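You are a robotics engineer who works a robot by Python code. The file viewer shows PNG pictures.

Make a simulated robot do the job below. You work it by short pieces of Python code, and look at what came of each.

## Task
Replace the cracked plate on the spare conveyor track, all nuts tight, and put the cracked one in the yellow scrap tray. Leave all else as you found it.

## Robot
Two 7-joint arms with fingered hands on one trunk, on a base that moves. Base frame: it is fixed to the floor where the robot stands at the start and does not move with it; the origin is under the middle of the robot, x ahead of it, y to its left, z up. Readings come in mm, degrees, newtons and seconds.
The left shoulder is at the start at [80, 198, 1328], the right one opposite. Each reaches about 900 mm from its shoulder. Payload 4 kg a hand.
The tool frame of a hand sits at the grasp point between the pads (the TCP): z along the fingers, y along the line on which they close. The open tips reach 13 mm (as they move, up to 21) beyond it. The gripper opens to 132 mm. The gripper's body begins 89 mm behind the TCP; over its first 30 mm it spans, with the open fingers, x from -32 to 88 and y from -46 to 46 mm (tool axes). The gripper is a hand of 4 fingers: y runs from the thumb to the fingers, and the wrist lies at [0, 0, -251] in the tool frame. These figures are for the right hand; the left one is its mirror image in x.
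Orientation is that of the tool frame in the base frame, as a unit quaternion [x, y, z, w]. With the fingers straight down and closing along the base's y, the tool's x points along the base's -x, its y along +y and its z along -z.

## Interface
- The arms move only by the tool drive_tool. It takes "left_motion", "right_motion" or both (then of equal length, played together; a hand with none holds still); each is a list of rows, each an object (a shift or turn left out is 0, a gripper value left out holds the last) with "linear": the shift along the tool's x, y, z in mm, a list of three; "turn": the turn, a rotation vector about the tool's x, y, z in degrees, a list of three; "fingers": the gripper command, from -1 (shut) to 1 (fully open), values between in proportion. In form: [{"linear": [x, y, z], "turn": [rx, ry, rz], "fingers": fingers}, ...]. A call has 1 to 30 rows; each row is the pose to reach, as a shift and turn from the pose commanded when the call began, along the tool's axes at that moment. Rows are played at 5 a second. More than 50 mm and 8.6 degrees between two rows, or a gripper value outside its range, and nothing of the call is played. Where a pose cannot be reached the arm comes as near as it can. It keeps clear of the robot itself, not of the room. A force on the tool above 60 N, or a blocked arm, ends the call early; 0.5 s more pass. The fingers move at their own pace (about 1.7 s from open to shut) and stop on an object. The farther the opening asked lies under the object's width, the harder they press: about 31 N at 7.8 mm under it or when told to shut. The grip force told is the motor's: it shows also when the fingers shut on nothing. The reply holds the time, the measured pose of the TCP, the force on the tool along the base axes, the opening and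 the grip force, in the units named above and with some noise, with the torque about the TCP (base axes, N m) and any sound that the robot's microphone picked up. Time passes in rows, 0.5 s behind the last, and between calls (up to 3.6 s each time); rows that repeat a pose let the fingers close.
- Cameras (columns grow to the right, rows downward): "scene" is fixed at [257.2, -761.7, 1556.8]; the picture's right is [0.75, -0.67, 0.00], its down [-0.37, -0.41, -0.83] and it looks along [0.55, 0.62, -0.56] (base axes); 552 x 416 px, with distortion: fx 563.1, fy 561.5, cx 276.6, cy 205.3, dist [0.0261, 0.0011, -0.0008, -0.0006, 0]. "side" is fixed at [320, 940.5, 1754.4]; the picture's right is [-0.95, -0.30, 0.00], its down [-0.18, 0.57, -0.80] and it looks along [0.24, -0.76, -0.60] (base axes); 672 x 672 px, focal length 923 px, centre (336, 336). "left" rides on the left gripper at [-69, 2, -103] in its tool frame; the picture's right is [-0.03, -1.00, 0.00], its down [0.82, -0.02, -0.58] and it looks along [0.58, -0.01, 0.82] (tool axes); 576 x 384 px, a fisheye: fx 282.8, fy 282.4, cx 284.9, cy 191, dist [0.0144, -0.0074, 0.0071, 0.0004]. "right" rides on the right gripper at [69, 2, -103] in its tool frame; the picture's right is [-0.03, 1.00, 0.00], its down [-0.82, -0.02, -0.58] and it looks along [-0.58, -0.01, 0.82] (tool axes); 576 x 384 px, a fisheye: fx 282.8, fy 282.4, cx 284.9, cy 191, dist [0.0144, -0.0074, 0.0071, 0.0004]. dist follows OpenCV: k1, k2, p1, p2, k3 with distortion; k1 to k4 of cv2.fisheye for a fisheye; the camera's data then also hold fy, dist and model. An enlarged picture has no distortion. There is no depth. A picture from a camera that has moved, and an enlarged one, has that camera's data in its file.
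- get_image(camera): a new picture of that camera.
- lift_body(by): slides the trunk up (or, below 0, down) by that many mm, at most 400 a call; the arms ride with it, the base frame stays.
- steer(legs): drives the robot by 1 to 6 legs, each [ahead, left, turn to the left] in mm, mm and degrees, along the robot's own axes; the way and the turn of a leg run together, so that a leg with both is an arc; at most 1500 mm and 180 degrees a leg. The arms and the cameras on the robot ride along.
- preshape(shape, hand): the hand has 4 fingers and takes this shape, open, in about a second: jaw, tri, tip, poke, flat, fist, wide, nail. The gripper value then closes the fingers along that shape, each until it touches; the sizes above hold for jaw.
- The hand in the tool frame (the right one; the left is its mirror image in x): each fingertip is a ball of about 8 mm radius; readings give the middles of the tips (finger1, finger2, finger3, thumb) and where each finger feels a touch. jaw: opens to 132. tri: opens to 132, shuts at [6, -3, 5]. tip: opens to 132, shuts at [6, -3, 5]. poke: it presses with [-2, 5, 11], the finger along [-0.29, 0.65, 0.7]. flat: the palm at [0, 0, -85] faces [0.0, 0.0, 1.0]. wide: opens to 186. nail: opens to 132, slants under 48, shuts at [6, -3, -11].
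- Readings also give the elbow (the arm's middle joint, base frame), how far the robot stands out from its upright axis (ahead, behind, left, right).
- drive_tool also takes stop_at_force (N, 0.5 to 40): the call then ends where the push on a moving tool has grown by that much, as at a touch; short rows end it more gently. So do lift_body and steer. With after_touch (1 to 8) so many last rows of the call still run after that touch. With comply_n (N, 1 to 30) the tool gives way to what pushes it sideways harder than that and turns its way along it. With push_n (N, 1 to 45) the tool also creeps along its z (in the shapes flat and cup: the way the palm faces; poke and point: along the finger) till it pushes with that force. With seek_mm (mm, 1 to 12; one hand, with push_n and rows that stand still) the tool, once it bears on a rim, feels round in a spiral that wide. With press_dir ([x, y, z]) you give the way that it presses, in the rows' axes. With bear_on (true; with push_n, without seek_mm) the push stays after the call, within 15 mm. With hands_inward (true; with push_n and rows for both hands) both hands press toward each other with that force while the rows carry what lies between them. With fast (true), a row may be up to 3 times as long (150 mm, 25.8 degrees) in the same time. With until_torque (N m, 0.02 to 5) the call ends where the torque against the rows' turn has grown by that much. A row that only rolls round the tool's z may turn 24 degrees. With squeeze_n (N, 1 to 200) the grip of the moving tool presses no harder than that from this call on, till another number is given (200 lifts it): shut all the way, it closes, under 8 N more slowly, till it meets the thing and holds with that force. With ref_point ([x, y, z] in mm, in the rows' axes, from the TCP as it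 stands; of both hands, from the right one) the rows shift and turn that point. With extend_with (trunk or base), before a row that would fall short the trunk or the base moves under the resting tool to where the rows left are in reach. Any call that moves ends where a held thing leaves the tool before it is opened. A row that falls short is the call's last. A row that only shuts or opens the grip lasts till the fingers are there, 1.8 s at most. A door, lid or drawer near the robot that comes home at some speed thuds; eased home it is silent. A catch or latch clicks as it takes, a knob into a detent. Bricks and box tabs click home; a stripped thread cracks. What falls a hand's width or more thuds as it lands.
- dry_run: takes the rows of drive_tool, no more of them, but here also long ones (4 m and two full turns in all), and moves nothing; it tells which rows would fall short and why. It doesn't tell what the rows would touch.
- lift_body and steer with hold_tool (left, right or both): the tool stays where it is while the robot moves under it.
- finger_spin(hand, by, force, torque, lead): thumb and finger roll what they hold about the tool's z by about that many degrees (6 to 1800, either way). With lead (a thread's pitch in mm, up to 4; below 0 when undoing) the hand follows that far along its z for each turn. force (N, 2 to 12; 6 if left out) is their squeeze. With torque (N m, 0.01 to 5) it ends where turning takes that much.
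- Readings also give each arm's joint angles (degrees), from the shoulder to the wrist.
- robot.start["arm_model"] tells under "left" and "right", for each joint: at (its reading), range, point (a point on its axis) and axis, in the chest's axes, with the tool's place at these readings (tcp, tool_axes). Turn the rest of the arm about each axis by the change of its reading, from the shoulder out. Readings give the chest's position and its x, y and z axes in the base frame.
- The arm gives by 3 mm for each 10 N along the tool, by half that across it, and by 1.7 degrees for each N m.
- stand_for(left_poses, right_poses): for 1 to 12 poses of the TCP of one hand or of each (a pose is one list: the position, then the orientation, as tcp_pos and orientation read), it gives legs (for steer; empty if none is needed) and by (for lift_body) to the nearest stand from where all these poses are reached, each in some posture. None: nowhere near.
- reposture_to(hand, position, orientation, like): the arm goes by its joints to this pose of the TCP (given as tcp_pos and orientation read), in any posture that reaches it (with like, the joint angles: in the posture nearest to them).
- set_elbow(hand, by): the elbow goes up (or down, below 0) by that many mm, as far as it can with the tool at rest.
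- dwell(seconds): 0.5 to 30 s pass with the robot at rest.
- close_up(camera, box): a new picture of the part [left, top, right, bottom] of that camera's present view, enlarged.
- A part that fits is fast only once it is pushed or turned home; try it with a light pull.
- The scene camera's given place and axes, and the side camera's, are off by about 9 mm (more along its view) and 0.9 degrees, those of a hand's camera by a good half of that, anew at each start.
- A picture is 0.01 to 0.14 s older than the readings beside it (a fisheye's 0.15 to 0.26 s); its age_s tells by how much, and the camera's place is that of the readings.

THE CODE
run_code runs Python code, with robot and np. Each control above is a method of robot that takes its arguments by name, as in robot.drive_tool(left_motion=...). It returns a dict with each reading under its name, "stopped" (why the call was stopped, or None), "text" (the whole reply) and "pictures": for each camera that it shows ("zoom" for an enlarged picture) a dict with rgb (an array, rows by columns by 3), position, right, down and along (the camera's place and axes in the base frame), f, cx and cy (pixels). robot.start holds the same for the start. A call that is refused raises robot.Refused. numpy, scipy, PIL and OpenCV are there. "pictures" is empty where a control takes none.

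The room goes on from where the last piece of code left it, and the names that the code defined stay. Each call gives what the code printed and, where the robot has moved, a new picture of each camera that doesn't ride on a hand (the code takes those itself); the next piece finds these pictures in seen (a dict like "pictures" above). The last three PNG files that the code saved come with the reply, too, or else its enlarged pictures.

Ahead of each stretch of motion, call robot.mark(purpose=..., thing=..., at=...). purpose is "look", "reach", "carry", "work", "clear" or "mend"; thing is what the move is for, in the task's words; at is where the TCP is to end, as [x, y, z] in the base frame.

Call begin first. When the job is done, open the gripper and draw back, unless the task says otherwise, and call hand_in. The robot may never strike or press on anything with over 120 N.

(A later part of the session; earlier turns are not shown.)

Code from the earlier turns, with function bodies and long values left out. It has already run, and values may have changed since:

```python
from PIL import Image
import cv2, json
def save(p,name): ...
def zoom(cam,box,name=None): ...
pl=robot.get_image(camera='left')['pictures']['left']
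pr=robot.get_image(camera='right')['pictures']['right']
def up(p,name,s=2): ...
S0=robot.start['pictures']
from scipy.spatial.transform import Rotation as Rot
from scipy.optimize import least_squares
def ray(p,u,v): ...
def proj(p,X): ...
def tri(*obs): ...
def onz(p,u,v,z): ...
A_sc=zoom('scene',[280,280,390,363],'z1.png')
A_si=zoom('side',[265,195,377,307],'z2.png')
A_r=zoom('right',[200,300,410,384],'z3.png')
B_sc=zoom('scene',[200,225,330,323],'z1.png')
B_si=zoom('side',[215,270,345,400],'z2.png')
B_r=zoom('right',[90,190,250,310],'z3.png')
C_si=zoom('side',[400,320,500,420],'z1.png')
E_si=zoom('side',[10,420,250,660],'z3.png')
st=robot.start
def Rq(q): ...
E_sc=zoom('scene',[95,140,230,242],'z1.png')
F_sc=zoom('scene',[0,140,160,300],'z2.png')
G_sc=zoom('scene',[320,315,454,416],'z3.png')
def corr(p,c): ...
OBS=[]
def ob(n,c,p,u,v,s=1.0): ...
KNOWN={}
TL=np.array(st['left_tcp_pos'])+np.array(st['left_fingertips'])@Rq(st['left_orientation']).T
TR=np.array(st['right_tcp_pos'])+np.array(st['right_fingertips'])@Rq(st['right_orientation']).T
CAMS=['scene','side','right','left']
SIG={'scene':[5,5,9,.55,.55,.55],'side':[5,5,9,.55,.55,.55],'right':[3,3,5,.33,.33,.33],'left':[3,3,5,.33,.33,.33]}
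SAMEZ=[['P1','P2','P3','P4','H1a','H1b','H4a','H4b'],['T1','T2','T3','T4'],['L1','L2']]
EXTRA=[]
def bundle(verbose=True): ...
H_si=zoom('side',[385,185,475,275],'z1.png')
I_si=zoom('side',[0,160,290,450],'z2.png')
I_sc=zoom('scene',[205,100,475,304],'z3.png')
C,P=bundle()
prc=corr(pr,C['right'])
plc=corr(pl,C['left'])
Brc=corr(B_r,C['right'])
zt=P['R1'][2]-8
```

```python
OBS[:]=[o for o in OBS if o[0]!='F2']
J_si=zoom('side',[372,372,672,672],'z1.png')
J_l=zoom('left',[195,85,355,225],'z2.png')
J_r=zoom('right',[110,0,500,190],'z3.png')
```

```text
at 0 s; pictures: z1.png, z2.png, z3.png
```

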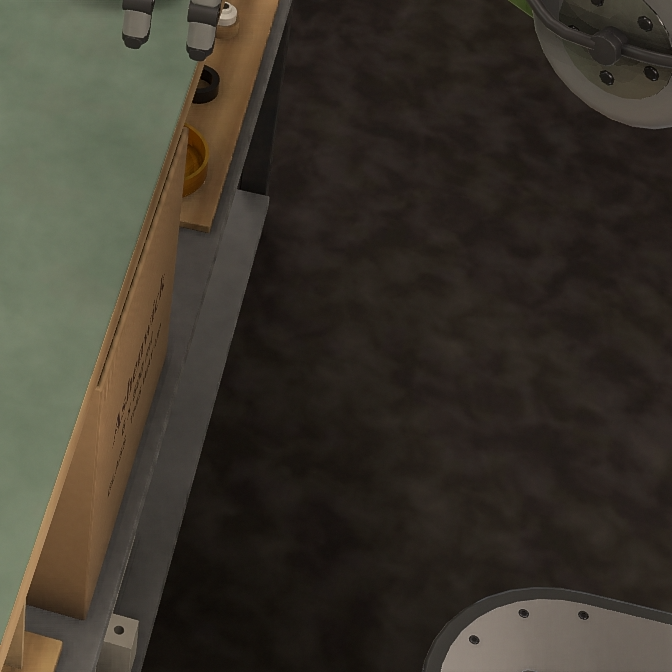

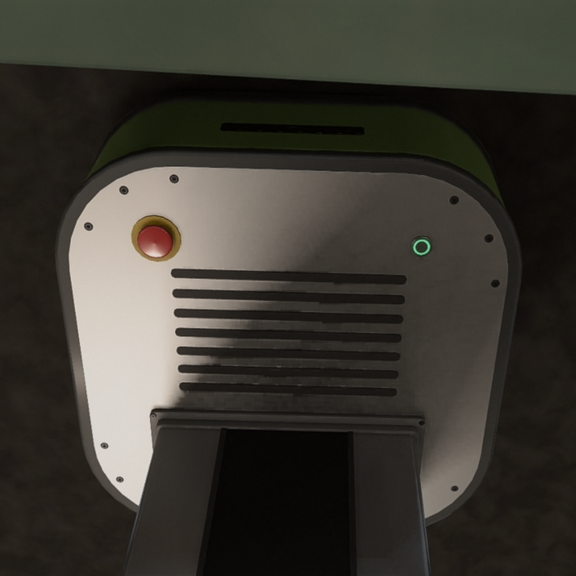

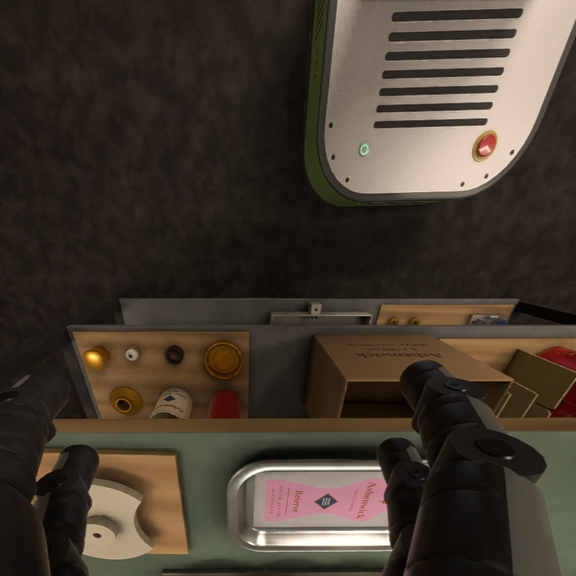

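```python
ob('bs1','side',J_si,474,639.5);ob('bs1','left',J_l,454.5,200.5);ob('bs1','right',J_r,347,179.5)
ob('bs2','side',J_si,524,613);ob('bs2','left',J_l,489,238.5);ob('bs2','right',J_r,333,157)
ob('bs3','side',J_si,584,615);ob('bs3','left',J_l,495,283.5);ob('bs3','right',J_r,331,125)
ob('led','left',J_l,421,246.5);ob('led','right',J_r,364,149)
ob('bs4','left',J_l,174,178.5);ob('bs4','right',J_r,462.5,184.5)
ob('lowshelf','side',J_si,269,196,2);ob('lowshelf','right',J_r,120,298.5,1.5)
ob('wood','side',J_si,210,227,2);ob('wood','right',J_r,249,332,1.5)
ob('clip','side',J_si,119,630,1);ob('clip','right',J_r,315,309,1)
C,P=bundle()
Jlc=corr(J_l,C['left']);Jrc=corr(J_r,C['right'])
print('front',onz(Jlc,300,150,P['bs1'][2]),onz(Jrc,420,200,P['bs1'][2]))
print('shelf1',onz(Jrc,68,325,P['wood'][2]-10),onz(Jrc,540,326,P['wood'][2]-10))
```

```text
scene [  5.31  -1.91 -30.05   0.32  -0.08  -0.84]
side [-4.99 -2.3  15.88 -0.16  0.12  0.29]
right [ 1.45 -0.29  7.46  0.03  0.32  0.07]
left [-1.84 -0.59 -0.01  0.11 -0.37 -0.13]
B1 [ 651.39 -477.14  858.2 ] [2.67 3.39 2.33]
F1 [ 884.29 -180.85 1080.76] [3.19 2.94 2.59]
H1a [801.21 -82.5  898.75] [2.73 2.47 2.2 ]
H1b [716.46 -80.56 898.76] [2.18 2.26 2.18]
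H4a [ 793.44 -406.69  898.8 ] [3.17 3.22 2.21]
H4b [ 707.98 -404.61  898.75] [2.68 3.07 2.19]
L1 [706.14 306.5  876.85] [2.4  3.44 2.52]
L2 [704.61 215.99 876.87] [2.28 3.04 2.5 ]
L3 [704.3  216.45 857.46] [2.3  3.03 2.54]
N1 [ 757.91 -133.82  929.47] [2.43 2.35 2.12]
N2 [ 755.   -241.94  929.25] [2.56 2.54 2.12]
N3 [ 752.51 -350.19  929.03] [2.75 2.87 2.16]
N4 [ 749.71 -458.22  929.19] [3.01 3.35 2.22]
P1 [ 756.97 -167.44  898.78] [2.58 2.47 2.2 ]
P2 [ 754.07 -275.52  898.8 ] [2.71 2.65 2.2 ]
P3 [ 751.79 -383.34  898.81] [2.91 3.02 2.2 ]
P4 [ 749.06 -491.56  898.81] [3.15 3.54 2.2 ]
R1 [714.8  -65.98 856.16] [2.26 2.34 2.31]
S1 [ 851.22   76.38 1019.03] [3.01 3.16 2.61]
S2 [ 842.14 -370.41 1018.96] [3.39 3.29 2.54]
SH [ 602.72 -511.81  880.34] [2.6  3.57 2.32]
T1 [710.33 352.88 882.95] [2.64 3.86 2.68]
T2 [707.18 168.44 882.97] [2.43 3.12 2.67]
T3 [890.35 165.19 882.96] [3.59 3.49 2.68]
T4 [895.21 348.17 882.97] [3.78 4.16 2.68]
bs1 [ 188.96 -156.11  248.76] [3.17 2.85 5.65]
bs2 [ 151.67 -193.15  249.31] [3.3  2.95 5.66]
bs3 [ 104.19 -204.94  250.14] [3.49 3.   5.67]
bs4 [202.31 106.73 245.58] [3.73 3.47 8.14]
clip [ 481.55 -164.55  123.03] [3.19 3.72 7.68]
led [ 140.75 -128.68  247.63] [3.83 2.84 7.19]
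lowshelf [ 445.48 -792.9    78.35] [ 4.6  10.97 13.03]
wood [ 465.1  -380.52  426.34] [2.92 4.5  5.97]
front [233.5  -10.63 248.76] [227.49  18.46 248.76]
shelf1 [ 442.74 -791.23  416.34] [469.96 288.56 416.34]
at 0 s; pictures: none, as the robot has not moved
```

```python
AM=robot.start['arm_model']
def fk(h,q):
    m=AM[h];R=np.eye(3);t=np.zeros(3);pts=[]
    for i in range(7):
        a=np.array(m['axis'][i]);a=a/np.linalg.norm(a);p=np.array(m['point'][i])
        pts.append(R@p+t)
        Ri=Rot.from_rotvec(a*np.radians(q[i]-m['at'][i])).as_matrix()
        t=t+R@(p-Ri@p);R=R@Ri
    return R@np.array(m['tcp'])+t,R@np.array(m['tool_axes']).T,np.array(pts)
def Rdown(yaw): return Rot.from_euler('z',yaw,degrees=True).as_matrix()@np.diag([-1.,1,-1])
def ik(h,pos,R,chest,q0=None,head=0):
    m=AM[h];q0=np.array(m['at'] if q0 is None else q0,float);rg=np.array(m['range'])
    Rz=Rot.from_euler('z',head,degrees=True).as_matrix()
    pc=Rz.T@(np.array(pos)-chest);Rc=Rz.T@R
    def f(q):
        p,Rr,_=fk(h,q)
        return np.concatenate([p-pc,Rot.from_matrix(Rr@Rc.T).as_rotvec()*300,(q-q0)*0.01])
    s=least_squares(f,np.clip(q0,rg[:,0]+1e-3,rg[:,1]-1e-3),bounds=(rg[:,0],rg[:,1]))
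    p,Rr,pts=fk(h,s.x)
    return s.x,round(float(np.linalg.norm(s.fun[:6])),1),Rz@pts[3]+chest,round(float(np.linalg.norm(pts[5]-pts[1])))
qL=np.array(AM['left']['at']);qL[6]+=90
for chest in ([162,-232,1250],[162,-232,1210],[162,-440,1250]):
    chest=np.array(chest,float);print(chest)
    for n,h,pos,yaw,q0 in [('nut','right',[752,-350,928],0,None),('nutup','right',[752,-350,990],0,None),('wait','right',[640,-620,1000],0,None),('crack','left',[752,-350,912],90,qL),('crackup','left',[752,-350,990],90,qL),('tray','left',[792,250,885],90,qL),('spare','left',[557,-563,893],90,qL)]:
        print('  ',n,*ik(h,pos,Rdown(yaw),chest,q0))
```

```text
[ 162. -232. 1250.]
   nut [ -8.7   21.65  47.15  49.2  105.78 164.    24.44] 0.0 [ 469.13 -393.36 1067.6 ] 523
   nutup [ -8.69  22.16  67.24  28.59 105.78 164.    24.43] 0.0 [ 469.12 -393.32 1129.59] 518
   wait [ 25.6   -0.2   95.    23.49 105.71 164.    -9.9 ] 9.1 [ 387.76 -499.12 1132.83] 450
   crack [-31.75  48.6   24.52  30.63 132.5  130.75 -15.75] 0.0 [ 492.75 -189.64 1125.25] 608
   crackup [-31.75  52.98  28.8   29.96 121.36 146.1  -26.89] 0.0 [ 499.78 -193.99 1161.18] 602
   tray [ 27.17  57.95  14.31  22.9  140.65 117.06 -66.43] 0.0 [ 518.73  109.77 1144.43] 631
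   spare [-59.11  56.42  14.03  27.84 138.06 121.87  17.14] 0.0 [ 399.33 -299.53 1135.47] 626
[ 162. -232. 1210.]
   nut [ -8.69  21.08  61.31  35.61 105.78 164.    24.43] 0.0 [ 469.12 -393.33 1067.59] 519
   nutup [ -8.69  26.35  75.32  16.33 105.78 164.    24.42] 0.0 [ 469.12 -393.3  1129.59] 519
   wait [ 25.61  11.69  95.    11.02 105.71 164.    -9.9 ] 29.1 [ 406.46 -508.08 1129.16] 472
   crack [-31.75  50.32  27.06  30.79 126.97 138.74 -21.28] 0.0 [ 496.02 -191.66 1101.85] 604
   crackup [-31.75  56.78  30.2   27.77 115.3  153.4  -32.95] 0.0 [ 503.69 -196.41 1145.76] 603
   tray [ 27.16  57.73  19.21  23.19 136.23 124.7  -70.85] 0.0 [ 519.14  109.97 1117.85] 625
   spare [-59.11  57.02  17.17  29.23 132.93 130.17  12.  ] 0.0 [ 400.38 -301.26 1108.06] 621
[ 162. -440. 1250.]
   nut [-29.22  43.6   28.56  37.19 125.44 140.96  64.59] 0.0 [ 490.39 -496.35 1112.03] 591
   nutup [-29.21  48.63  28.14  39.89 110.51 158.92  49.66] 0.0 [ 500.01 -490.99 1136.43] 587
   wait [ -2.33 -14.65  95.    40.95 105.77 164.    18.07] 39.5 [ 369.2  -631.12 1095.6 ] 409
   crack [-11.99  19.9   52.96  40.   119.28 148.62 -48.7 ] 0.0 [ 463.43 -288.78 1077.48] 531
   crackup [-12.    23.82  66.46  26.86 108.69 160.75 -59.28] 0.0 [ 470.51 -290.26 1133.68] 524
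   tray [ 41.67  80.44 -12.08  18.82 152.05  93.14 -69.52] 78.2 [ 490.15  -18.51 1193.94] 647
   spare [-45.43  -0.08  61.68  56.03 107.05 162.58 -27.52] 0.0 [ 355.75 -358.67 1034.24] 464
at 0 s; pictures: none, as the robot has not moved
```

```python
def zoom_at(cam,X,k=6,name=None,base=None):
    b=base if base is not None else S0[cam]
    u,v=proj(corr(b,C[cam]),X)[0]
    H,W=b['rgb'].shape[:2]
    w=W/k;h=H/k if cam=='scene' else w
    return zoom(cam,[int(round(u-w/2)),int(round(v-h/2)),int(round(u+w/2)),int(round(v+h/2))],name)
def crop(p,cam,X,half=110,s=2):
    u,v=proj(corr(p,C[cam]),X)[0]
    M=np.array([[s,0,s*(half-u)],[0,s,s*(half-v)]],float)
    return cv2.warpAffine(np.asarray(p['rgb']).astype(np.uint8),M,(2*half*s,2*half*s),flags=cv2.INTER_CUBIC)
def gam(im,g=0.6): return (255*(np.asarray(im)/255.)**g).astype(np.uint8)
REF={}
rows=[]
for cam in ('side','scene'):
    row=[]
    for n in ('N1','N2','N3','N4'):
        REF[cam,n]=zoom_at(cam,P[n]-[0,0,15])
        row.append(gam(crop(REF[cam,n],cam,P[n]-[0,0,15],half=95)))
    rows.append(np.hstack(row))
Image.fromarray(np.vstack(rows)).save('z1.png')
print(REF['side','N1']['f'],REF['scene','N1']['f'])
```

```text
5538.9 3379.2
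at 0 s; pictures: z1.png
```

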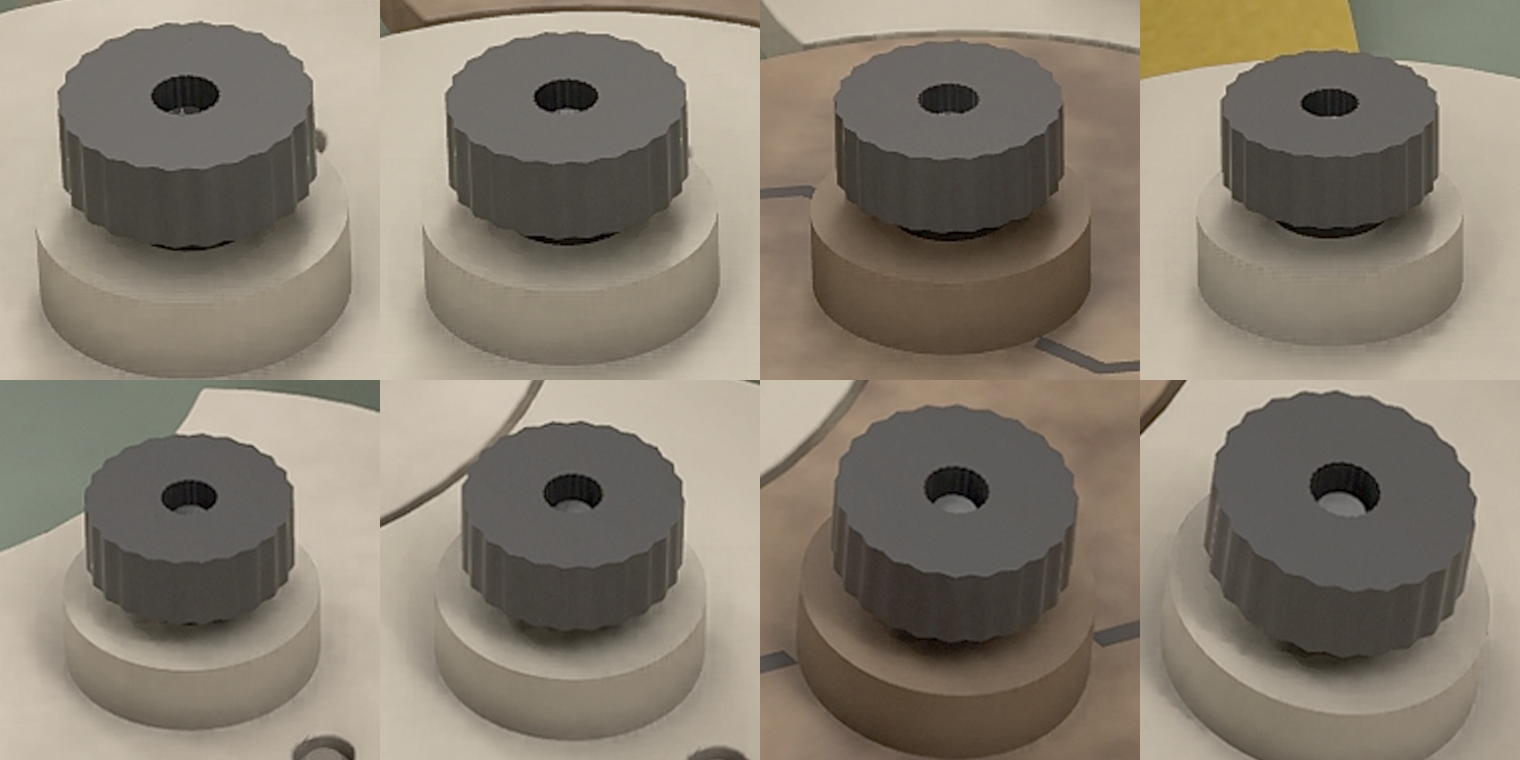

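```python
LAST=[robot.start]
def keep(r):
    LAST[0]=r; return r
def show(r=None,hands=('left','right')):
    r=r or LAST[0]
    print('t',r['t'],'stopped',r['stopped'],'base',r.get('robot x, y, heading'),'chest',r.get('chest position'))
    for h in hands:
        R=Rq(r[h+'_orientation']); e=Rot.from_matrix(R@np.diag([-1.,1,-1])).as_euler('xyz',degrees=True)
        print(' ',h,r[h+'_tcp_pos'],'rpy',e,'F',r[h+'_contact_force'],'T',r[h+'_ft_torque'],'gap',r[h+'_finger_gap'],'grip',r[h+'_grasp_force'])
        print('    q',r[h+'_joint angles'],'elbow',r[h+'_elbow'],'tips',r[h+'_fingertips'])
    ex={k:v for k,v in r.items() if k not in robot.start and k!='pictures'}
    if ex: print('  extra',ex)
robot.mark(purpose='reach',thing='nut of the cracked plate',at=[752,-350,928])
r=keep(robot.steer(legs=[[168,-237,0]]));show()
r=keep(robot.preshape(shape='tip',hand='right'));show()
print(r['text'])
```

```text
t 2.6 stopped None base [166.6, -238.2, -0.2] chest [170.4, -241.9, 1326.7]
  left [624.0, -280.8, 991.7] rpy [ 0.34  0.12 -0.46] F [-0.3, -0.9, 0.2] T [0.01, -0.01, -0.04] gap 132.0 grip 0.0
    q [-31.8, -4.7, 73.6, 48.9, 106.3, 163.3, -131.9] elbow [378.2, -125.5, 1132.4] tips [[-18.3, 73.6, 4.8], [18.4, 74.2, 4.4], [18.0, -74.4, 5.7], [-18.2, -74.0, 4.8]]
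  right [515.4, -639.1, 990.8] rpy [ 0.11  0.   -0.46] F [-0.2, -0.3, -0.2] T [-0.02, 0.0, -0.01] gap 131.6 grip 0.1
    q [36.2, -40.6, 95.3, 63.3, 105.8, 163.9, -20.4] elbow [284.8, -465.6, 1132.8] tips [[17.9, 73.8, 4.3], [-17.7, 74.4, 5.5], [-17.5, -74.4, 5.6], [17.7, -74.1, 4.4]]
t 3.5 stopped None base [166.5, -238.1, -0.2] chest [168.3, -239.9, 1327.4]
  left [623.7, -278.2, 992.3] rpy [ 0.23  0.12 -0.46] F [-0.1, 1.0, 0.4] T [0.02, -0.02, -0.03] gap 132.0 grip 0.1
    q [-31.8, -4.7, 73.6, 49.0, 106.3, 163.3, -131.9] elbow [378.2, -125.5, 1132.4] tips [[-18.3, 73.6, 4.8], [18.4, 74.2, 4.4], [18.0, -74.4, 5.7], [-18.2, -74.0, 4.8]]
  right [515.7, -638.9, 991.4] rpy [ 0.11  0.   -0.46] F [0.6, 0.5, 0.0] T [-0.04, 0.01, 0.01] gap 131.6 grip 0.0
    q [36.2, -40.5, 95.3, 63.3, 105.8, 163.9, -20.3] elbow [284.8, -465.6, 1132.8] tips [[17.9, 73.8, 4.3], [-17.7, 74.4, 5.5], [-17.5, -74.4, 5.6], [17.7, -74.1, 4.4]]
t: 3.5
left_tcp_pos: [623.7, -278.2, 992.3]
left_orientation: [0.004, 1.0, 0.002, -0.001]
left_contact_force: [-0.1, 1.0, 0.4]
left_ft_torque: [0.02, -0.02, -0.03]
left_finger_gap: 132.0
left_grasp_force: 0.1
left_shape: jaw
left_fingertips: [[-18.3, 73.6, 4.8], [18.4, 74.2, 4.4], [18.0, -74.4, 5.7], [-18.2, -74.0, 4.8]]
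left_joint angles: [-31.8, -4.7, 73.6, 49.0, 106.3, 163.3, -131.9]
left_elbow: [378.2, -125.5, 1132.4]
right_tcp_pos: [515.7, -638.9, 991.4]
right_orientation: [0.004, 1.0, 0.001, 0.0]
right_contact_force: [0.6, 0.5, 0.0]
right_ft_torque: [-0.04, 0.01, 0.01]
right_finger_gap: 131.6
right_grasp_force: 0.0
right_shape: tip
right_fingertips: [[17.9, 73.8, 4.3], [-17.7, 74.4, 5.5], [-17.5, -74.4, 5.6], [17.7, -74.1, 4.4]]
right_joint angles: [36.2, -40.5, 95.3, 63.3, 105.8, 163.9, -20.3]
right_elbow: [284.8, -465.6, 1132.8]
trunk travel left (down, up): [-737.0, 103.0]
robot x, y, heading: [166.5, -238.1, -0.2]
stands out: [553.0, 275.0, 290.0, 479.0]
chest position: [168.3, -239.9, 1327.4]
chest axes: [[1.0, -0.0073, -0.0014], [0.0073, 1.0, 0.0008], [0.0014, -0.0008, 1.0]]
at 4 s; pictures: scene, side
```

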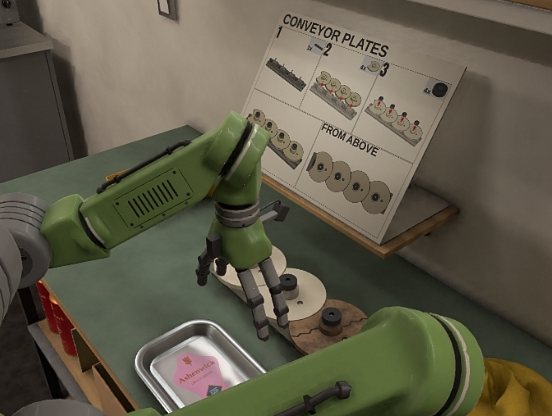

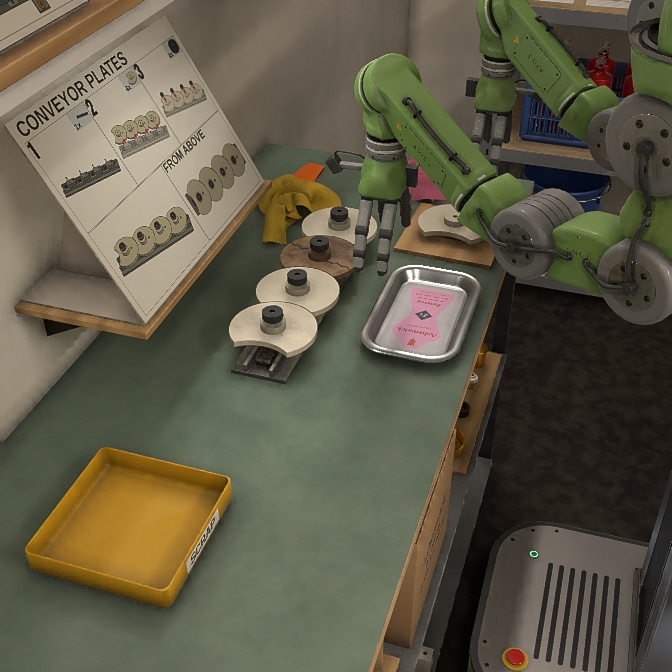

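```python
pl1=robot.get_image(camera='left')['pictures']['left']
pr1=robot.get_image(camera='right')['pictures']['right']
up(pl1,'l.png');up(pr1,'r.png')
K_si=zoom('side',[388,170,500,282],'z1.png')
```

```text
at 4 s; pictures: l.png, r.png, z1.png
```

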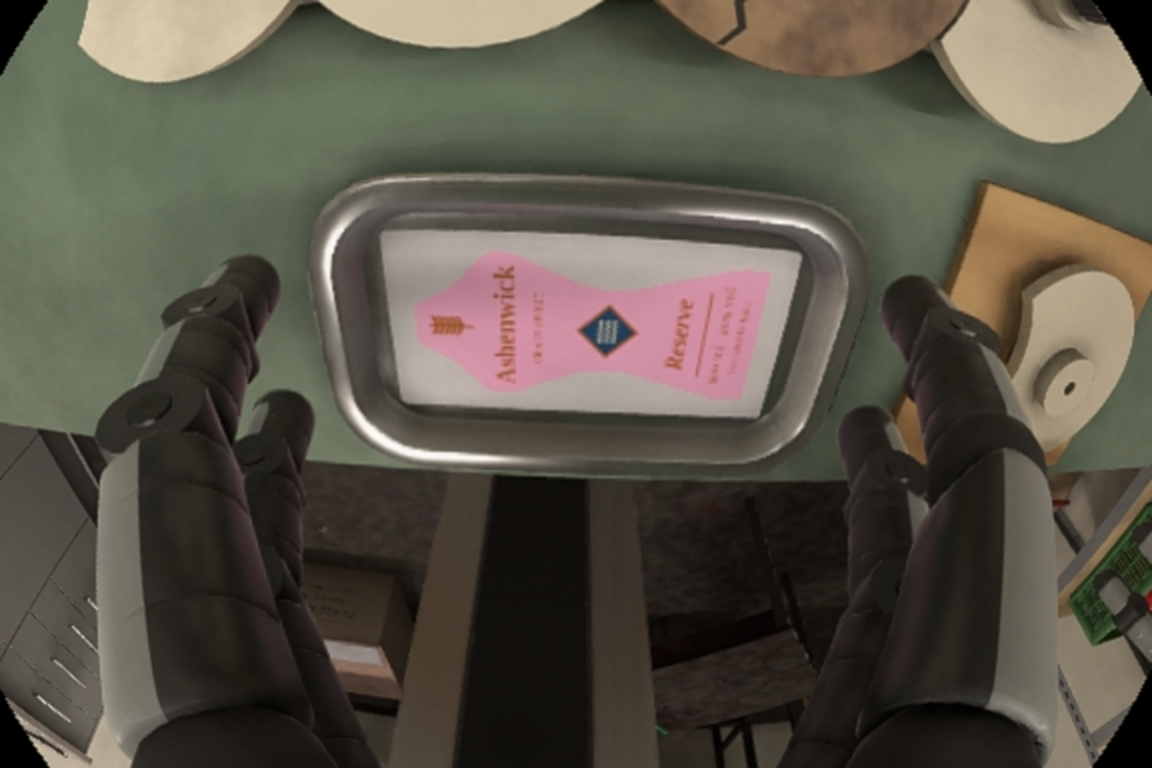

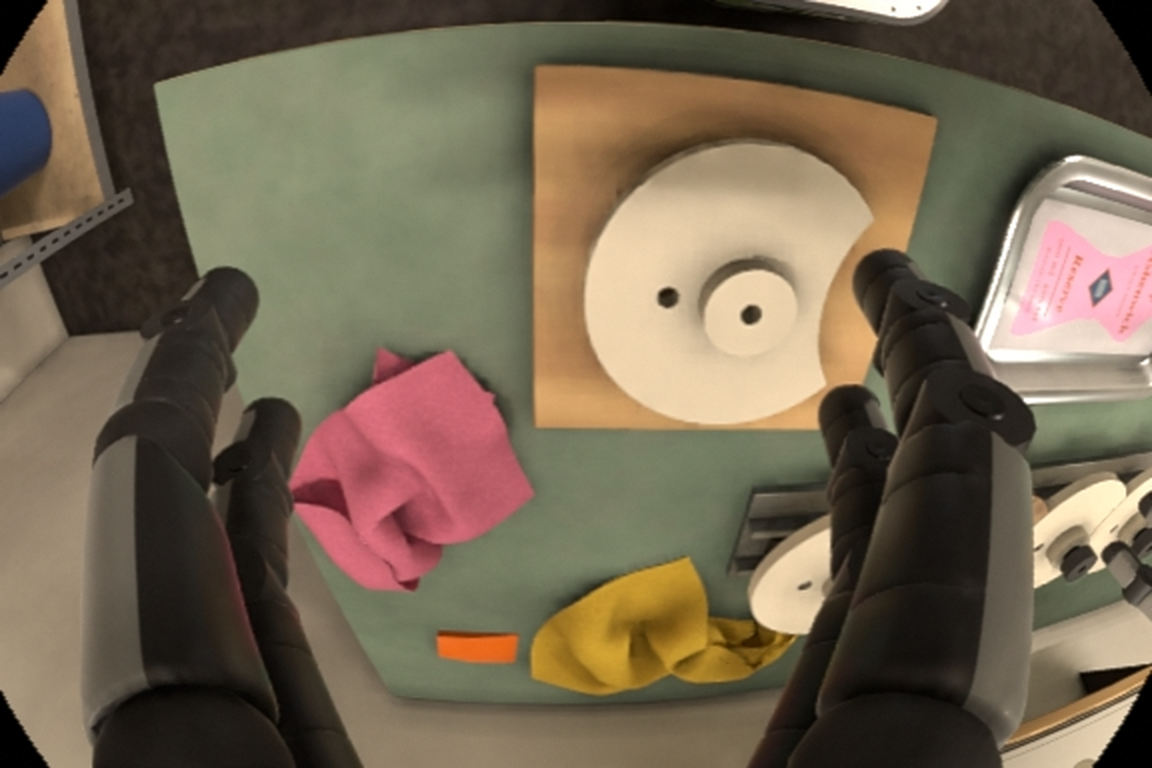

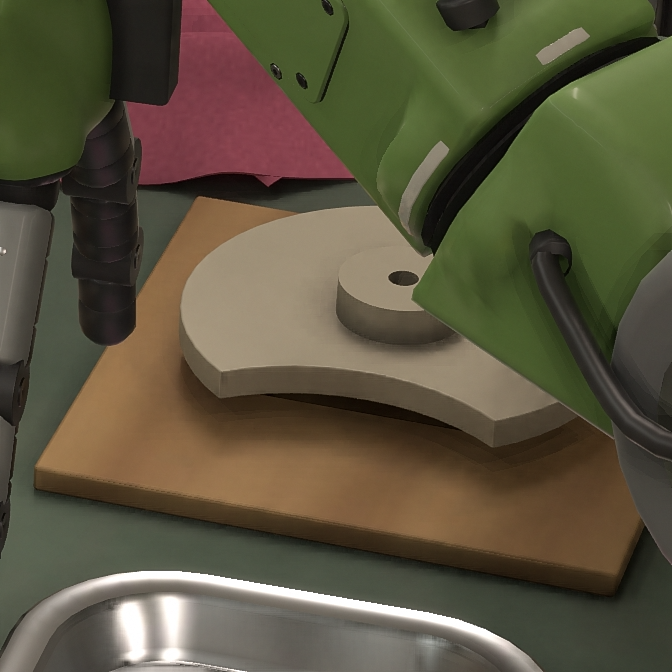

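```python
K_r=zoom('right',[262,25,472,235],'z1.png')
K_l=zoom('left',[456,85,576,235],'z2.png')
K_r2=zoom('right',[460,190,576,310],'z3.png')
print(pr1['position'],K_r['position'],K_r2['position'])
```

```text
[ 447.5 -635.9 1095.6] [ 447.5 -635.9 1095.6] [ 447.5 -635.9 1095.6]
at 4 s; pictures: z1.png, z2.png, z3.png
```

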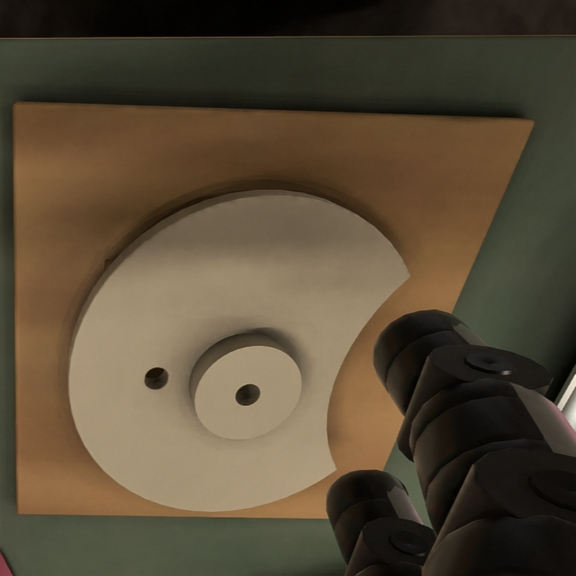

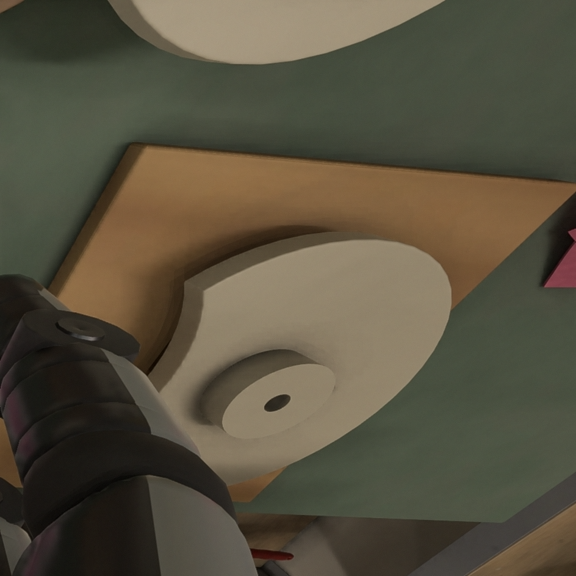

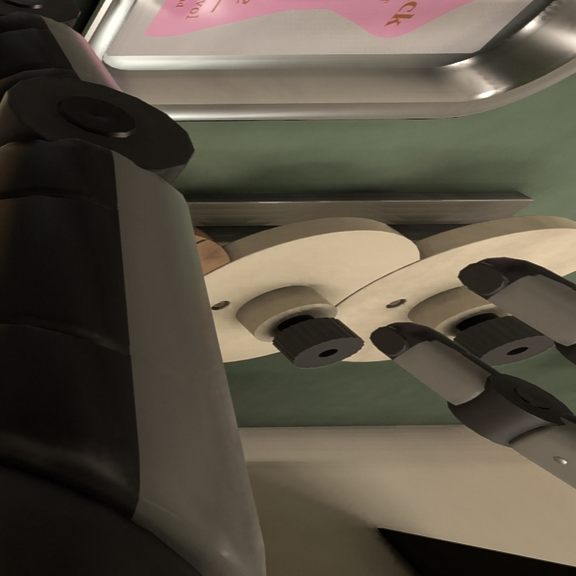

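```python
ob('SHUB','side',K_si,403.5,278,1.5);ob('SHUB','right',K_r,248,394.5,1.5);ob('SHUB','left',K_l,277.5,402.5,2);ob('SHUB','right',B_r,275,351.5,1.5)
ob('SH','side',K_si,221,371,1.5);ob('SH','right',K_r,336,470,1.5);ob('SH','left',K_l,203,291,2.5)
ob('SH2','side',K_si,494,420,1.5);ob('SH2','right',K_r,410,276,1.5);ob('SH2','right',B_r,394,262,2)
ob('SP','right',K_r,156.5,378,1.5)
ob('B1','left',K_l,142,145,3)
ob('B2','right',K_r,18,514,1.5);ob('B2','side',K_si,197,197,1.5)
ob('B3','right',K_r,533,122,2);ob('B3','side',K_si,616,574,2)
ob('N2','right',K_r2,328,353,2);ob('N1','right',K_r2,517.5,351,2.5);ob('P1','right',K_r2,396,303,2.5);ob('P2','right',K_r2,220,305,2.5)
SAMEZ+=[['SH','SH2','SP'],['B1','B2','B3']]
C,P=bundle()
```

```text
scene [  5.54  -2.91 -34.11   0.42  -0.09  -0.93]
side [-5.89 -2.09  7.27 -0.13  0.11  0.28]
right [-0.16 -0.2   4.96 -0.03  0.56  0.06]
left [-0.89 -1.84  4.13 -0.02 -0.47 -0.37]
B1 [ 652.33 -477.49  859.34] [1.68 2.1  1.82]
B2 [ 642.85 -657.06  859.31] [1.9  2.19 1.84]
B3 [ 472.98 -468.7   859.34] [1.49 2.01 1.82]
F1 [ 886.05 -179.38 1083.22] [1.7  2.33 2.03]
H1a [802.63 -80.69 900.31] [1.59 2.08 1.79]
H1b [717.49 -78.83 900.31] [1.38 1.96 1.77]
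H4a [ 794.96 -406.54  900.38] [1.83 2.24 1.79]
H4b [ 709.09 -404.55  900.31] [1.66 2.13 1.78]
L1 [706.97 310.21 878.18] [1.62 2.45 2.15]
L2 [705.48 219.23 878.2 ] [1.55 2.34 2.14]
L3 [705.18 219.67 858.69] [1.57 2.33 2.16]
N1 [ 759.2  -132.42  931.01] [1.43 1.96 1.76]
N2 [ 756.28 -240.99  930.98] [1.49 1.97 1.75]
N3 [ 753.79 -349.81  930.78] [1.6  2.06 1.75]
N4 [ 751.   -458.37  930.93] [1.74 2.19 1.79]
P1 [ 758.17 -166.16  900.35] [1.58 2.07 1.78]
P2 [ 755.42 -274.7   900.37] [1.62 2.03 1.78]
P3 [ 753.15 -383.08  900.38] [1.75 2.12 1.78]
P4 [ 750.44 -491.78  900.36] [1.91 2.26 1.78]
R1 [715.86 -64.22 857.41] [1.49 2.06 1.91]
S1 [ 852.73   79.15 1021.18] [1.8  2.56 2.23]
S2 [ 843.79 -370.   1021.14] [1.97 2.43 2.09]
SH [ 603.45 -512.49  881.77] [1.6  2.02 1.79]
SH2 [ 518.31 -507.68  881.79] [1.53 2.   1.79]
SHUB [ 557.76 -562.89  894.27] [1.63 2.03 1.82]
SP [ 556.09 -595.85  881.78] [1.69 2.06 1.8 ]
T1 [711.11 356.87 884.45] [1.9  2.76 2.29]
T2 [708.05 171.45 884.46] [1.79 2.59 2.29]
T3 [892.09 168.36 884.46] [2.26 2.79 2.29]
T4 [896.84 352.25 884.47] [2.39 2.92 2.3 ]
bs1 [ 187.57 -154.21  248.53] [2.24 2.33 3.64]
bs2 [ 150.27 -191.37  248.94] [2.28 2.4  3.68]
bs3 [ 102.64 -203.38  249.44] [2.34 2.44 3.69]
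bs4 [200.99 107.12 249.34] [2.98 2.75 6.54]
clip [ 481.34 -161.86  123.43] [2.59 3.27 5.1 ]
led [ 139.2  -127.08  247.53] [2.93 2.33 5.73]
lowshelf [ 445.28 -789.75   81.39] [ 3.78  8.67 10.22]
wood [ 464.96 -379.45  426.73] [2.54 3.96 4.83]
at 4 s; pictures: none, as the robot has not moved
```

```python
from scipy.spatial.transform import Slerp
from scipy.interpolate import CubicSpline, PchipInterpolator
def pose(h,r=None):
    r=r or LAST[0]; return np.array(r[h+'_tcp_pos'],float),Rq(r[h+'_orientation'])
def gv(gap): return float(np.clip(gap/66.-1,-1,1))
def ease(n,acc=0.25):
    t=np.linspace(0,1,400); v=np.minimum(1,np.minimum(t,1-t)/acc); v=v*v*(3-2*v)*0.85+0.15
    s=np.concatenate([[0],np.cumsum((v[1:]+v[:-1])/2)]); s/=s[-1]
    return np.interp(np.arange(1,n+1)/n,t,s)
def curve(pts,rad=40):
    pts=[np.array(p,float) for p in pts]; out=[pts[0]]
    for a,b,c in zip(pts,pts[1:],pts[2:]):
        la,lc=np.linalg.norm(b-a),np.linalg.norm(c-b); ra=min(rad,la*0.5); rc=min(rad,lc*0.5)
        A=b+(a-b)/la*ra; Cc=b+(c-b)/lc*rc
        out+=[(1-t)**2*A+2*t*(1-t)*b+t*t*Cc for t in np.linspace(0,1,15)]
    out.append(pts[-1]); out=np.array(out)
    L=np.concatenate([[0],np.cumsum(np.linalg.norm(np.diff(out,axis=0),axis=1))])+np.arange(len(out))*1e-9
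    return out,L
def rows_for(h,pts,R1=None,n=10,g0=None,g1=None,rad=40,start=None,rspan=(0,1),gspan=(0,1),hold=0):
    p0,R0=start or pose(h); out,L=curve([p0]+list(pts),rad)
    rv=np.zeros(3) if R1 is None else Rot.from_matrix(R0.T@R1).as_rotvec(degrees=True)
    rows=[]
    for s in ease(n):
        p=np.array([np.interp(s*L[-1],L,out[:,i]) for i in range(3)])
        sr=np.clip((s-rspan[0])/(rspan[1]-rspan[0]),0,1); sg=np.clip((s-gspan[0])/(gspan[1]-gspan[0]),0,1)
        row={'linear':[round(float(x),2) for x in R0.T@(p-p0)],'turn':[round(float(x),2) for x in rv*sr]}
        if g1 is not None: row['fingers']=round(float(g1 if g0 is None else g0+(g1-g0)*sg),3)
        rows.append(row)
    return rows+[dict(rows[-1]) for _ in range(hold)]
def steps(rows):
    l=np.array([[0,0,0]]+[r['linear'] for r in rows]);t=np.array([[0,0,0]]+[r['turn'] for r in rows])
    return np.linalg.norm(np.diff(l,axis=0),axis=1).max().round(1),np.linalg.norm(np.diff(t,axis=0),axis=1).max().round(1)
YAW=-1.45
rr=rows_for('right',[[748,-347,1040]],Rdown(0),n=16,g0=1,g1=gv(56))
rl=rows_for('left',[[705,-140,1065]],Rdown(90+YAW),n=16,g0=1,g1=gv(70))
print(steps(rr),steps(rl))
print(robot.dry_run(left_motion=rl,right_motion=rr)['text'])
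```

```text
(np.float64(29.9), np.float64(0.0)) (np.float64(14.0), np.float64(7.1))
right hand would fall short: row 3, 4, 5, 6, 7, 8 (row 3: joint 3, 6 at its end (1 is at the shoulder); short by 11.0 mm and 0.0 degrees; another posture of the arm reaches the last pose; with extend_with the robot looks for a place from which the rows are in reach)
left fingertips at the last pose, as now bent (base frame): [[631.0, -120.0, 1060.0], [630.0, -156.0, 1060.0], [778.0, -160.0, 1061.0], [779.0, -124.0, 1061.0]]
right fingertips at the last pose, as now bent (base frame): [[729.0, -271.0, 1036.0], [765.0, -271.0, 1036.0], [765.0, -419.0, 1036.0], [729.0, -419.0, 1036.0]]
at 4 s; pictures: scene, side
```

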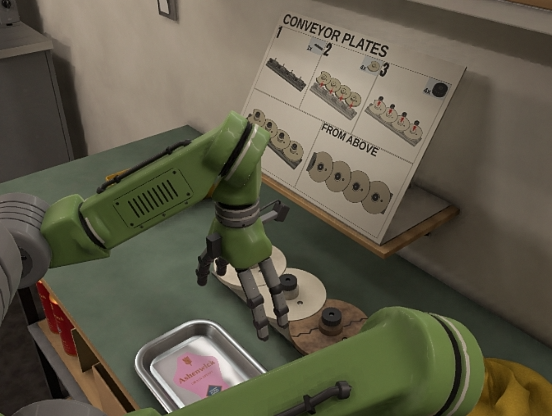

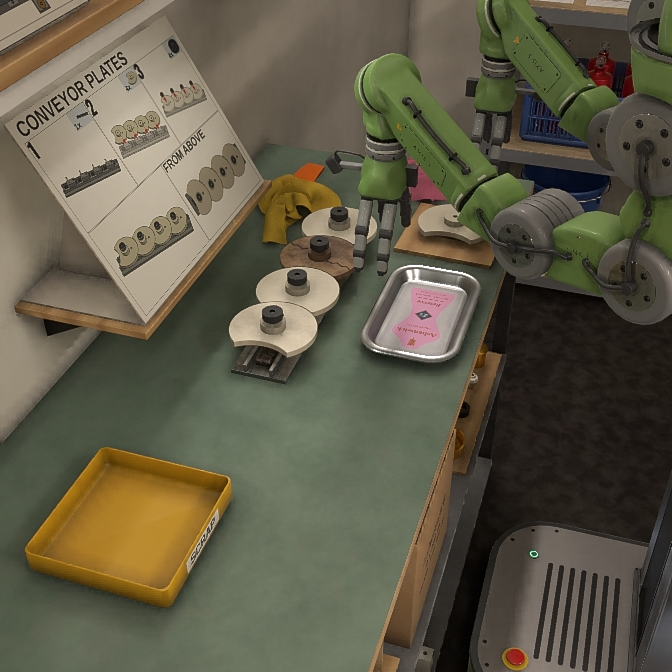

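```python
rr=rows_for('right',[[675,-540,1008],[750,-347,1036]],Rdown(0),n=16,g0=1,g1=gv(56),rad=200)
rl=rows_for('left',[[705,-140,1060]],Rdown(90+YAW),n=16,g0=1,g1=gv(70))
d=robot.dry_run(left_motion=rl,right_motion=rr)['text'];print(d)
if 'short' not in d:
    robot.mark(purpose='reach',thing='nut of the cracked plate',at=[754,-350,929])
    r=keep(robot.drive_tool(left_motion=rl,right_motion=rr));show()
    if r['stopped'] is None and r['right_tcp_pos'][2]>1030:
        r=keep(robot.lift_body(by=-70));show()
```

```text
every row is in reach
left fingertips at the last pose, as now bent (base frame): [[631.0, -120.0, 1055.0], [630.0, -156.0, 1055.0], [778.0, -160.0, 1056.0], [779.0, -124.0, 1056.0]]
right fingertips at the last pose, as now bent (base frame): [[731.0, -271.0, 1032.0], [767.0, -271.0, 1032.0], [767.0, -419.0, 1032.0], [731.0, -419.0, 1032.0]]
t 7.9 stopped None base [166.5, -238.1, -0.2] chest [169.4, -239.7, 1332.0]
  left [702.9, -139.9, 1060.8] rpy [-0.08 -0.08 88.7 ] F [0.1, -0.4, 0.2] T [-0.03, 0.0, -0.01] gap 69.5 grip 0.0
    q [-11.8, 2.7, 86.8, 28.9, 104.5, 165.1, -64.6] elbow [422.0, -82.6, 1199.4] tips [[-17.9, 43.3, 4.4], [17.3, 43.4, 4.2], [18.6, -43.3, 5.5], [-18.5, -43.0, 4.3]]
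  right [747.4, -344.6, 1036.5] rpy [0.23 0.11 0.11] F [0.3, 0.3, 0.9] T [-0.02, 0.01, 0.0] gap 54.7 grip 0.0
    q [-10.9, 17.7, 61.6, 39.2, 104.7, 165.2, 25.1] elbow [464.2, -398.3, 1176.0] tips [[17.8, 35.1, 5.4], [-17.5, 34.7, 4.7], [-17.7, -34.3, 4.7], [18.4, -35.5, 6.0]]
  extra {"left joints allow a turn about the tool's z of": [120.0, -230.0], "right joints allow a turn about the tool's z of": [140.0, -220.0]}
t 9.2 stopped None base [166.5, -238.1, -0.2] chest [169.6, -240.1, 1264.4]
  left [703.6, -141.1, 990.6] rpy [-0.08  0.08 88.7 ] F [-0.2, -0.1, 1.1] T [0.01, 0.03, 0.01] gap 69.5 grip 0.0
    q [-11.8, 2.7, 86.2, 29.4, 105.3, 164.4, -63.9] elbow [421.0, -80.0, 1129.5] tips [[-17.9, 43.3, 4.4], [17.3, 43.4, 4.2], [18.6, -43.3, 5.5], [-18.5, -43.0, 4.3]]
  right [748.8, -344.5, 967.3] rpy [0.23 0.11 0.11] F [0.5, 0.1, -0.1] T [0.0, -0.02, -0.01] gap 54.7 grip 0.1
    q [-10.8, 17.7, 60.8, 39.9, 104.9, 165.0, 25.2] elbow [468.1, -396.5, 1104.8] tips [[17.8, 35.1, 5.4], [-17.5, 34.7, 4.7], [-17.7, -34.3, 4.7], [18.4, -35.5, 6.0]]
at 9 s; pictures: scene, side
```

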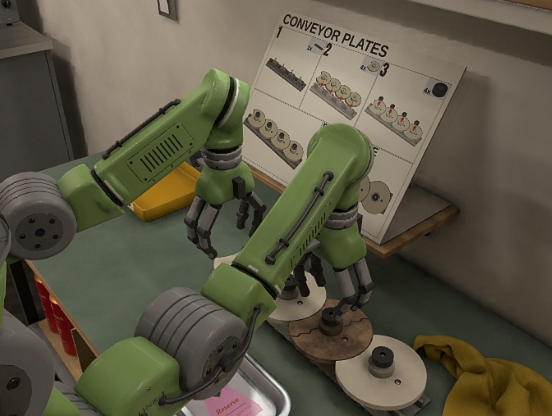

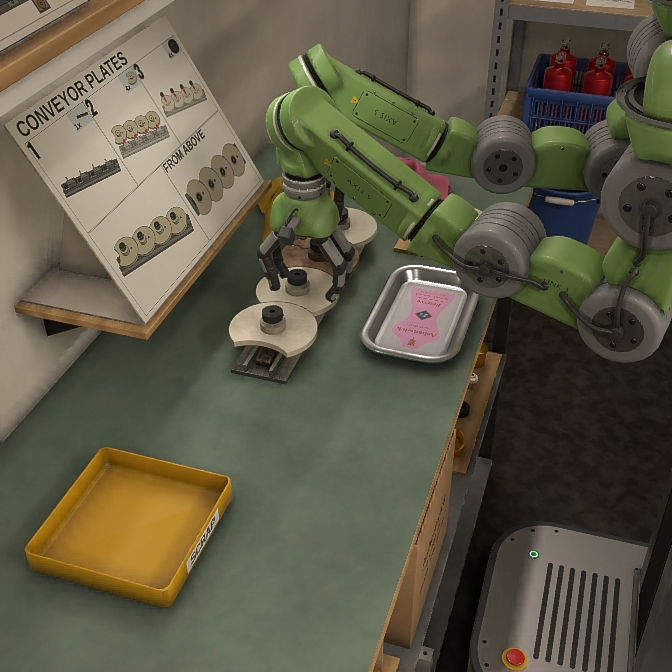

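```python
r=robot.get_image(camera='left');pl2=r['pictures']['left']
r=robot.get_image(camera='right');pr2=r['pictures']['right'];print(r['text'])
up(pl2,'l.png');up(pr2,'r.png')
L_sc=zoom('scene',[280,255,400,345],'z1.png')
print(proj(corr(pr2,C['right']),P['N3'])*2,proj(corr(pl2,C['left']),P['N3'])*2)
```

```text
taken
[[551.55 310.09]] [[663.7  631.93]]
at 9 s; pictures: l.png, r.png, z1.png
```

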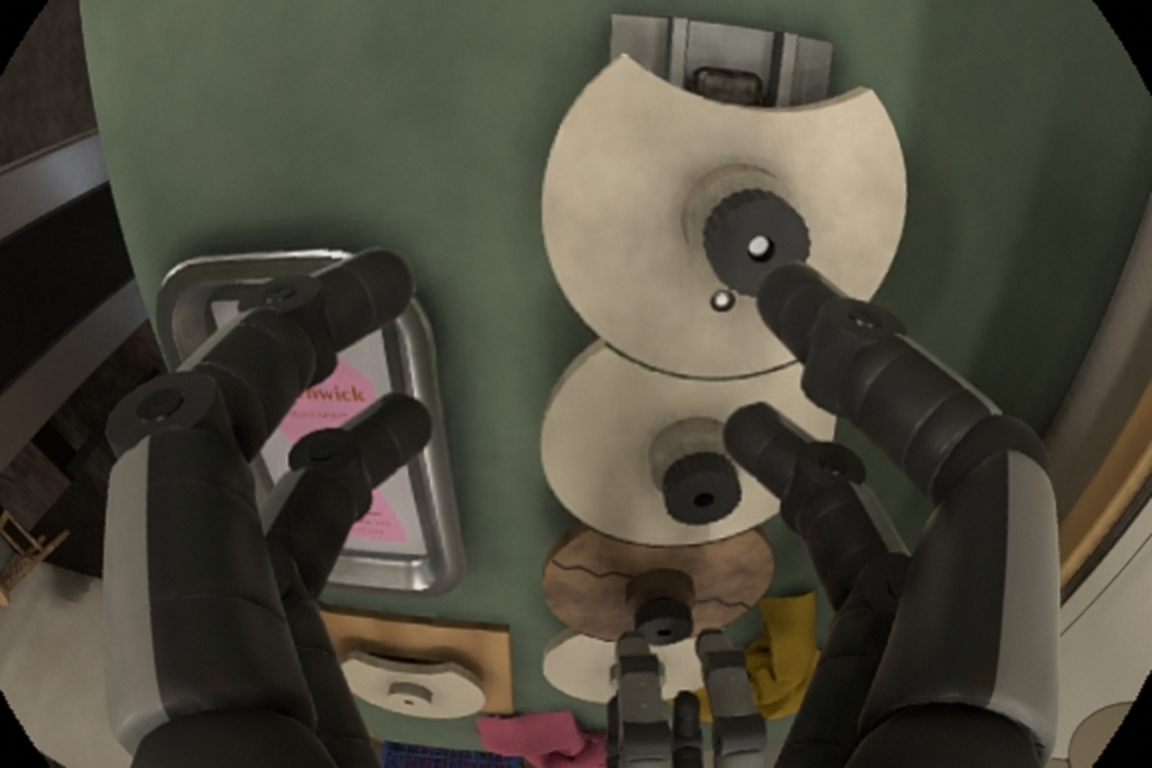

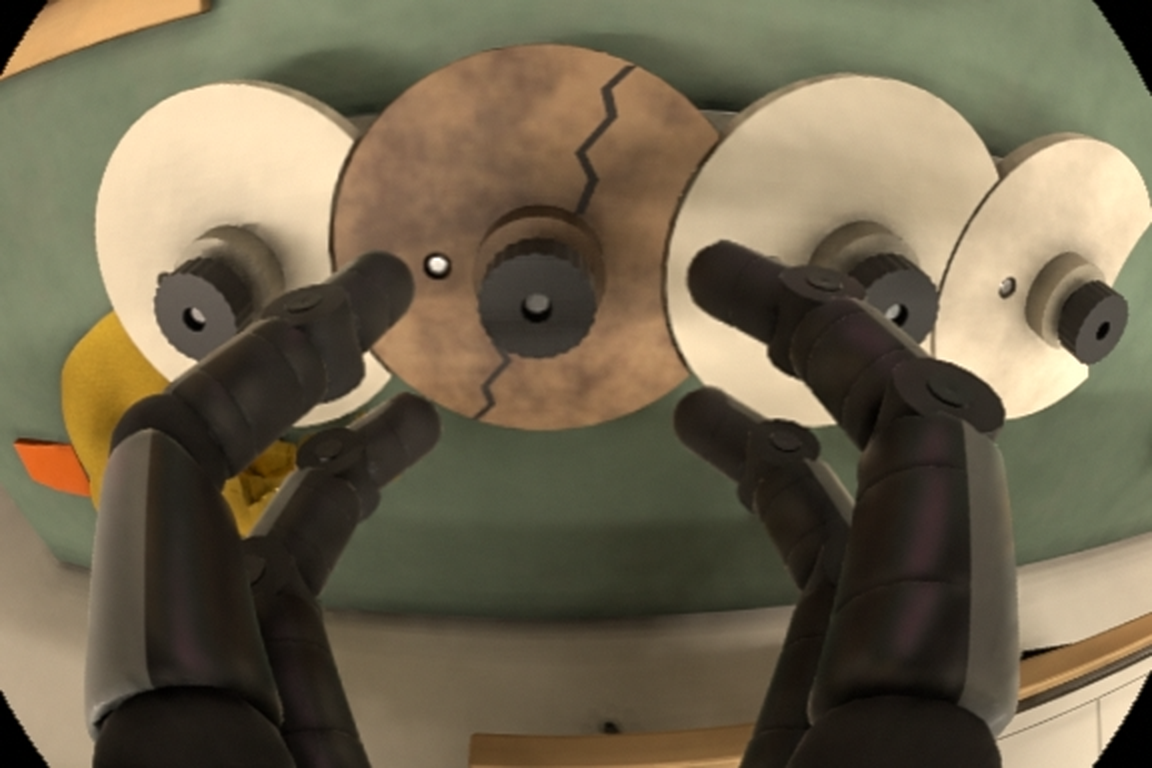

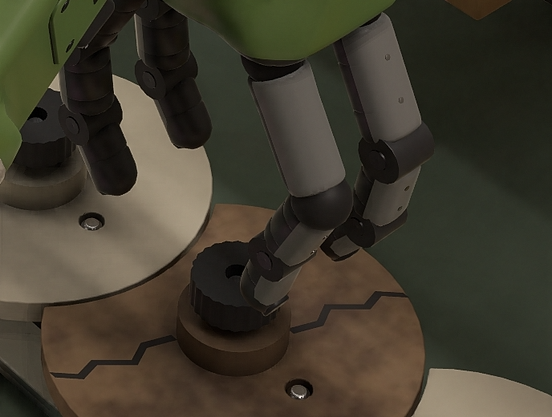

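```python
M_r=zoom('right',[160,20,400,260],'z1.png')
M_l=zoom('left',[170,15,470,315],'z2.png')
M_r2=zoom('right',[400,70,576,246],'z3.png')
print(pr2['position'],M_r['position'],pr2['right'],M_r['right'],pr2['along'])
def tipsW(h,r=None):
    r=r or LAST[0];p,R=pose(h,r);return p+np.array(r[h+'_fingertips'])@R.T
print(proj(corr(M_r,C['right']),tipsW('right')),proj(M_r,tipsW('right')))
print(proj(corr(M_l,C['left']),tipsW('left')))
for h,p in (('right',pr2),('left',pl2)):
    t,R=pose(h);print(R.T@(p['position']-t),R.T@p['right'],R.T@p['along'])
```

```text
[ 679.4 -344.7 1070.5] [ 679.4 -344.7 1070.5] [0.03 1.   0.  ] [0.03 1.   0.  ] [ 0.58 -0.01 -0.82]
[[474.78 317.4 ]
 [450.55 454.71]
 [163.2  461.59]
 [129.36 321.54]] [[472.53 320.92]
 [450.12 453.15]
 [173.   459.34]
 [141.57 325.08]]
[[ 52.15 286.24]
 [ 72.59 385.39]
 [338.86 393.05]
 [367.83 293.25]]
[  69.61    0.35 -103.06] [-0.03  1.    0.  ] [-0.58 -0.02  0.82]
[ -69.86    0.44 -100.7 ] [-0.02 -1.    0.  ] [ 0.58 -0.01  0.82]
at 9 s; pictures: z1.png, z2.png, z3.png
```

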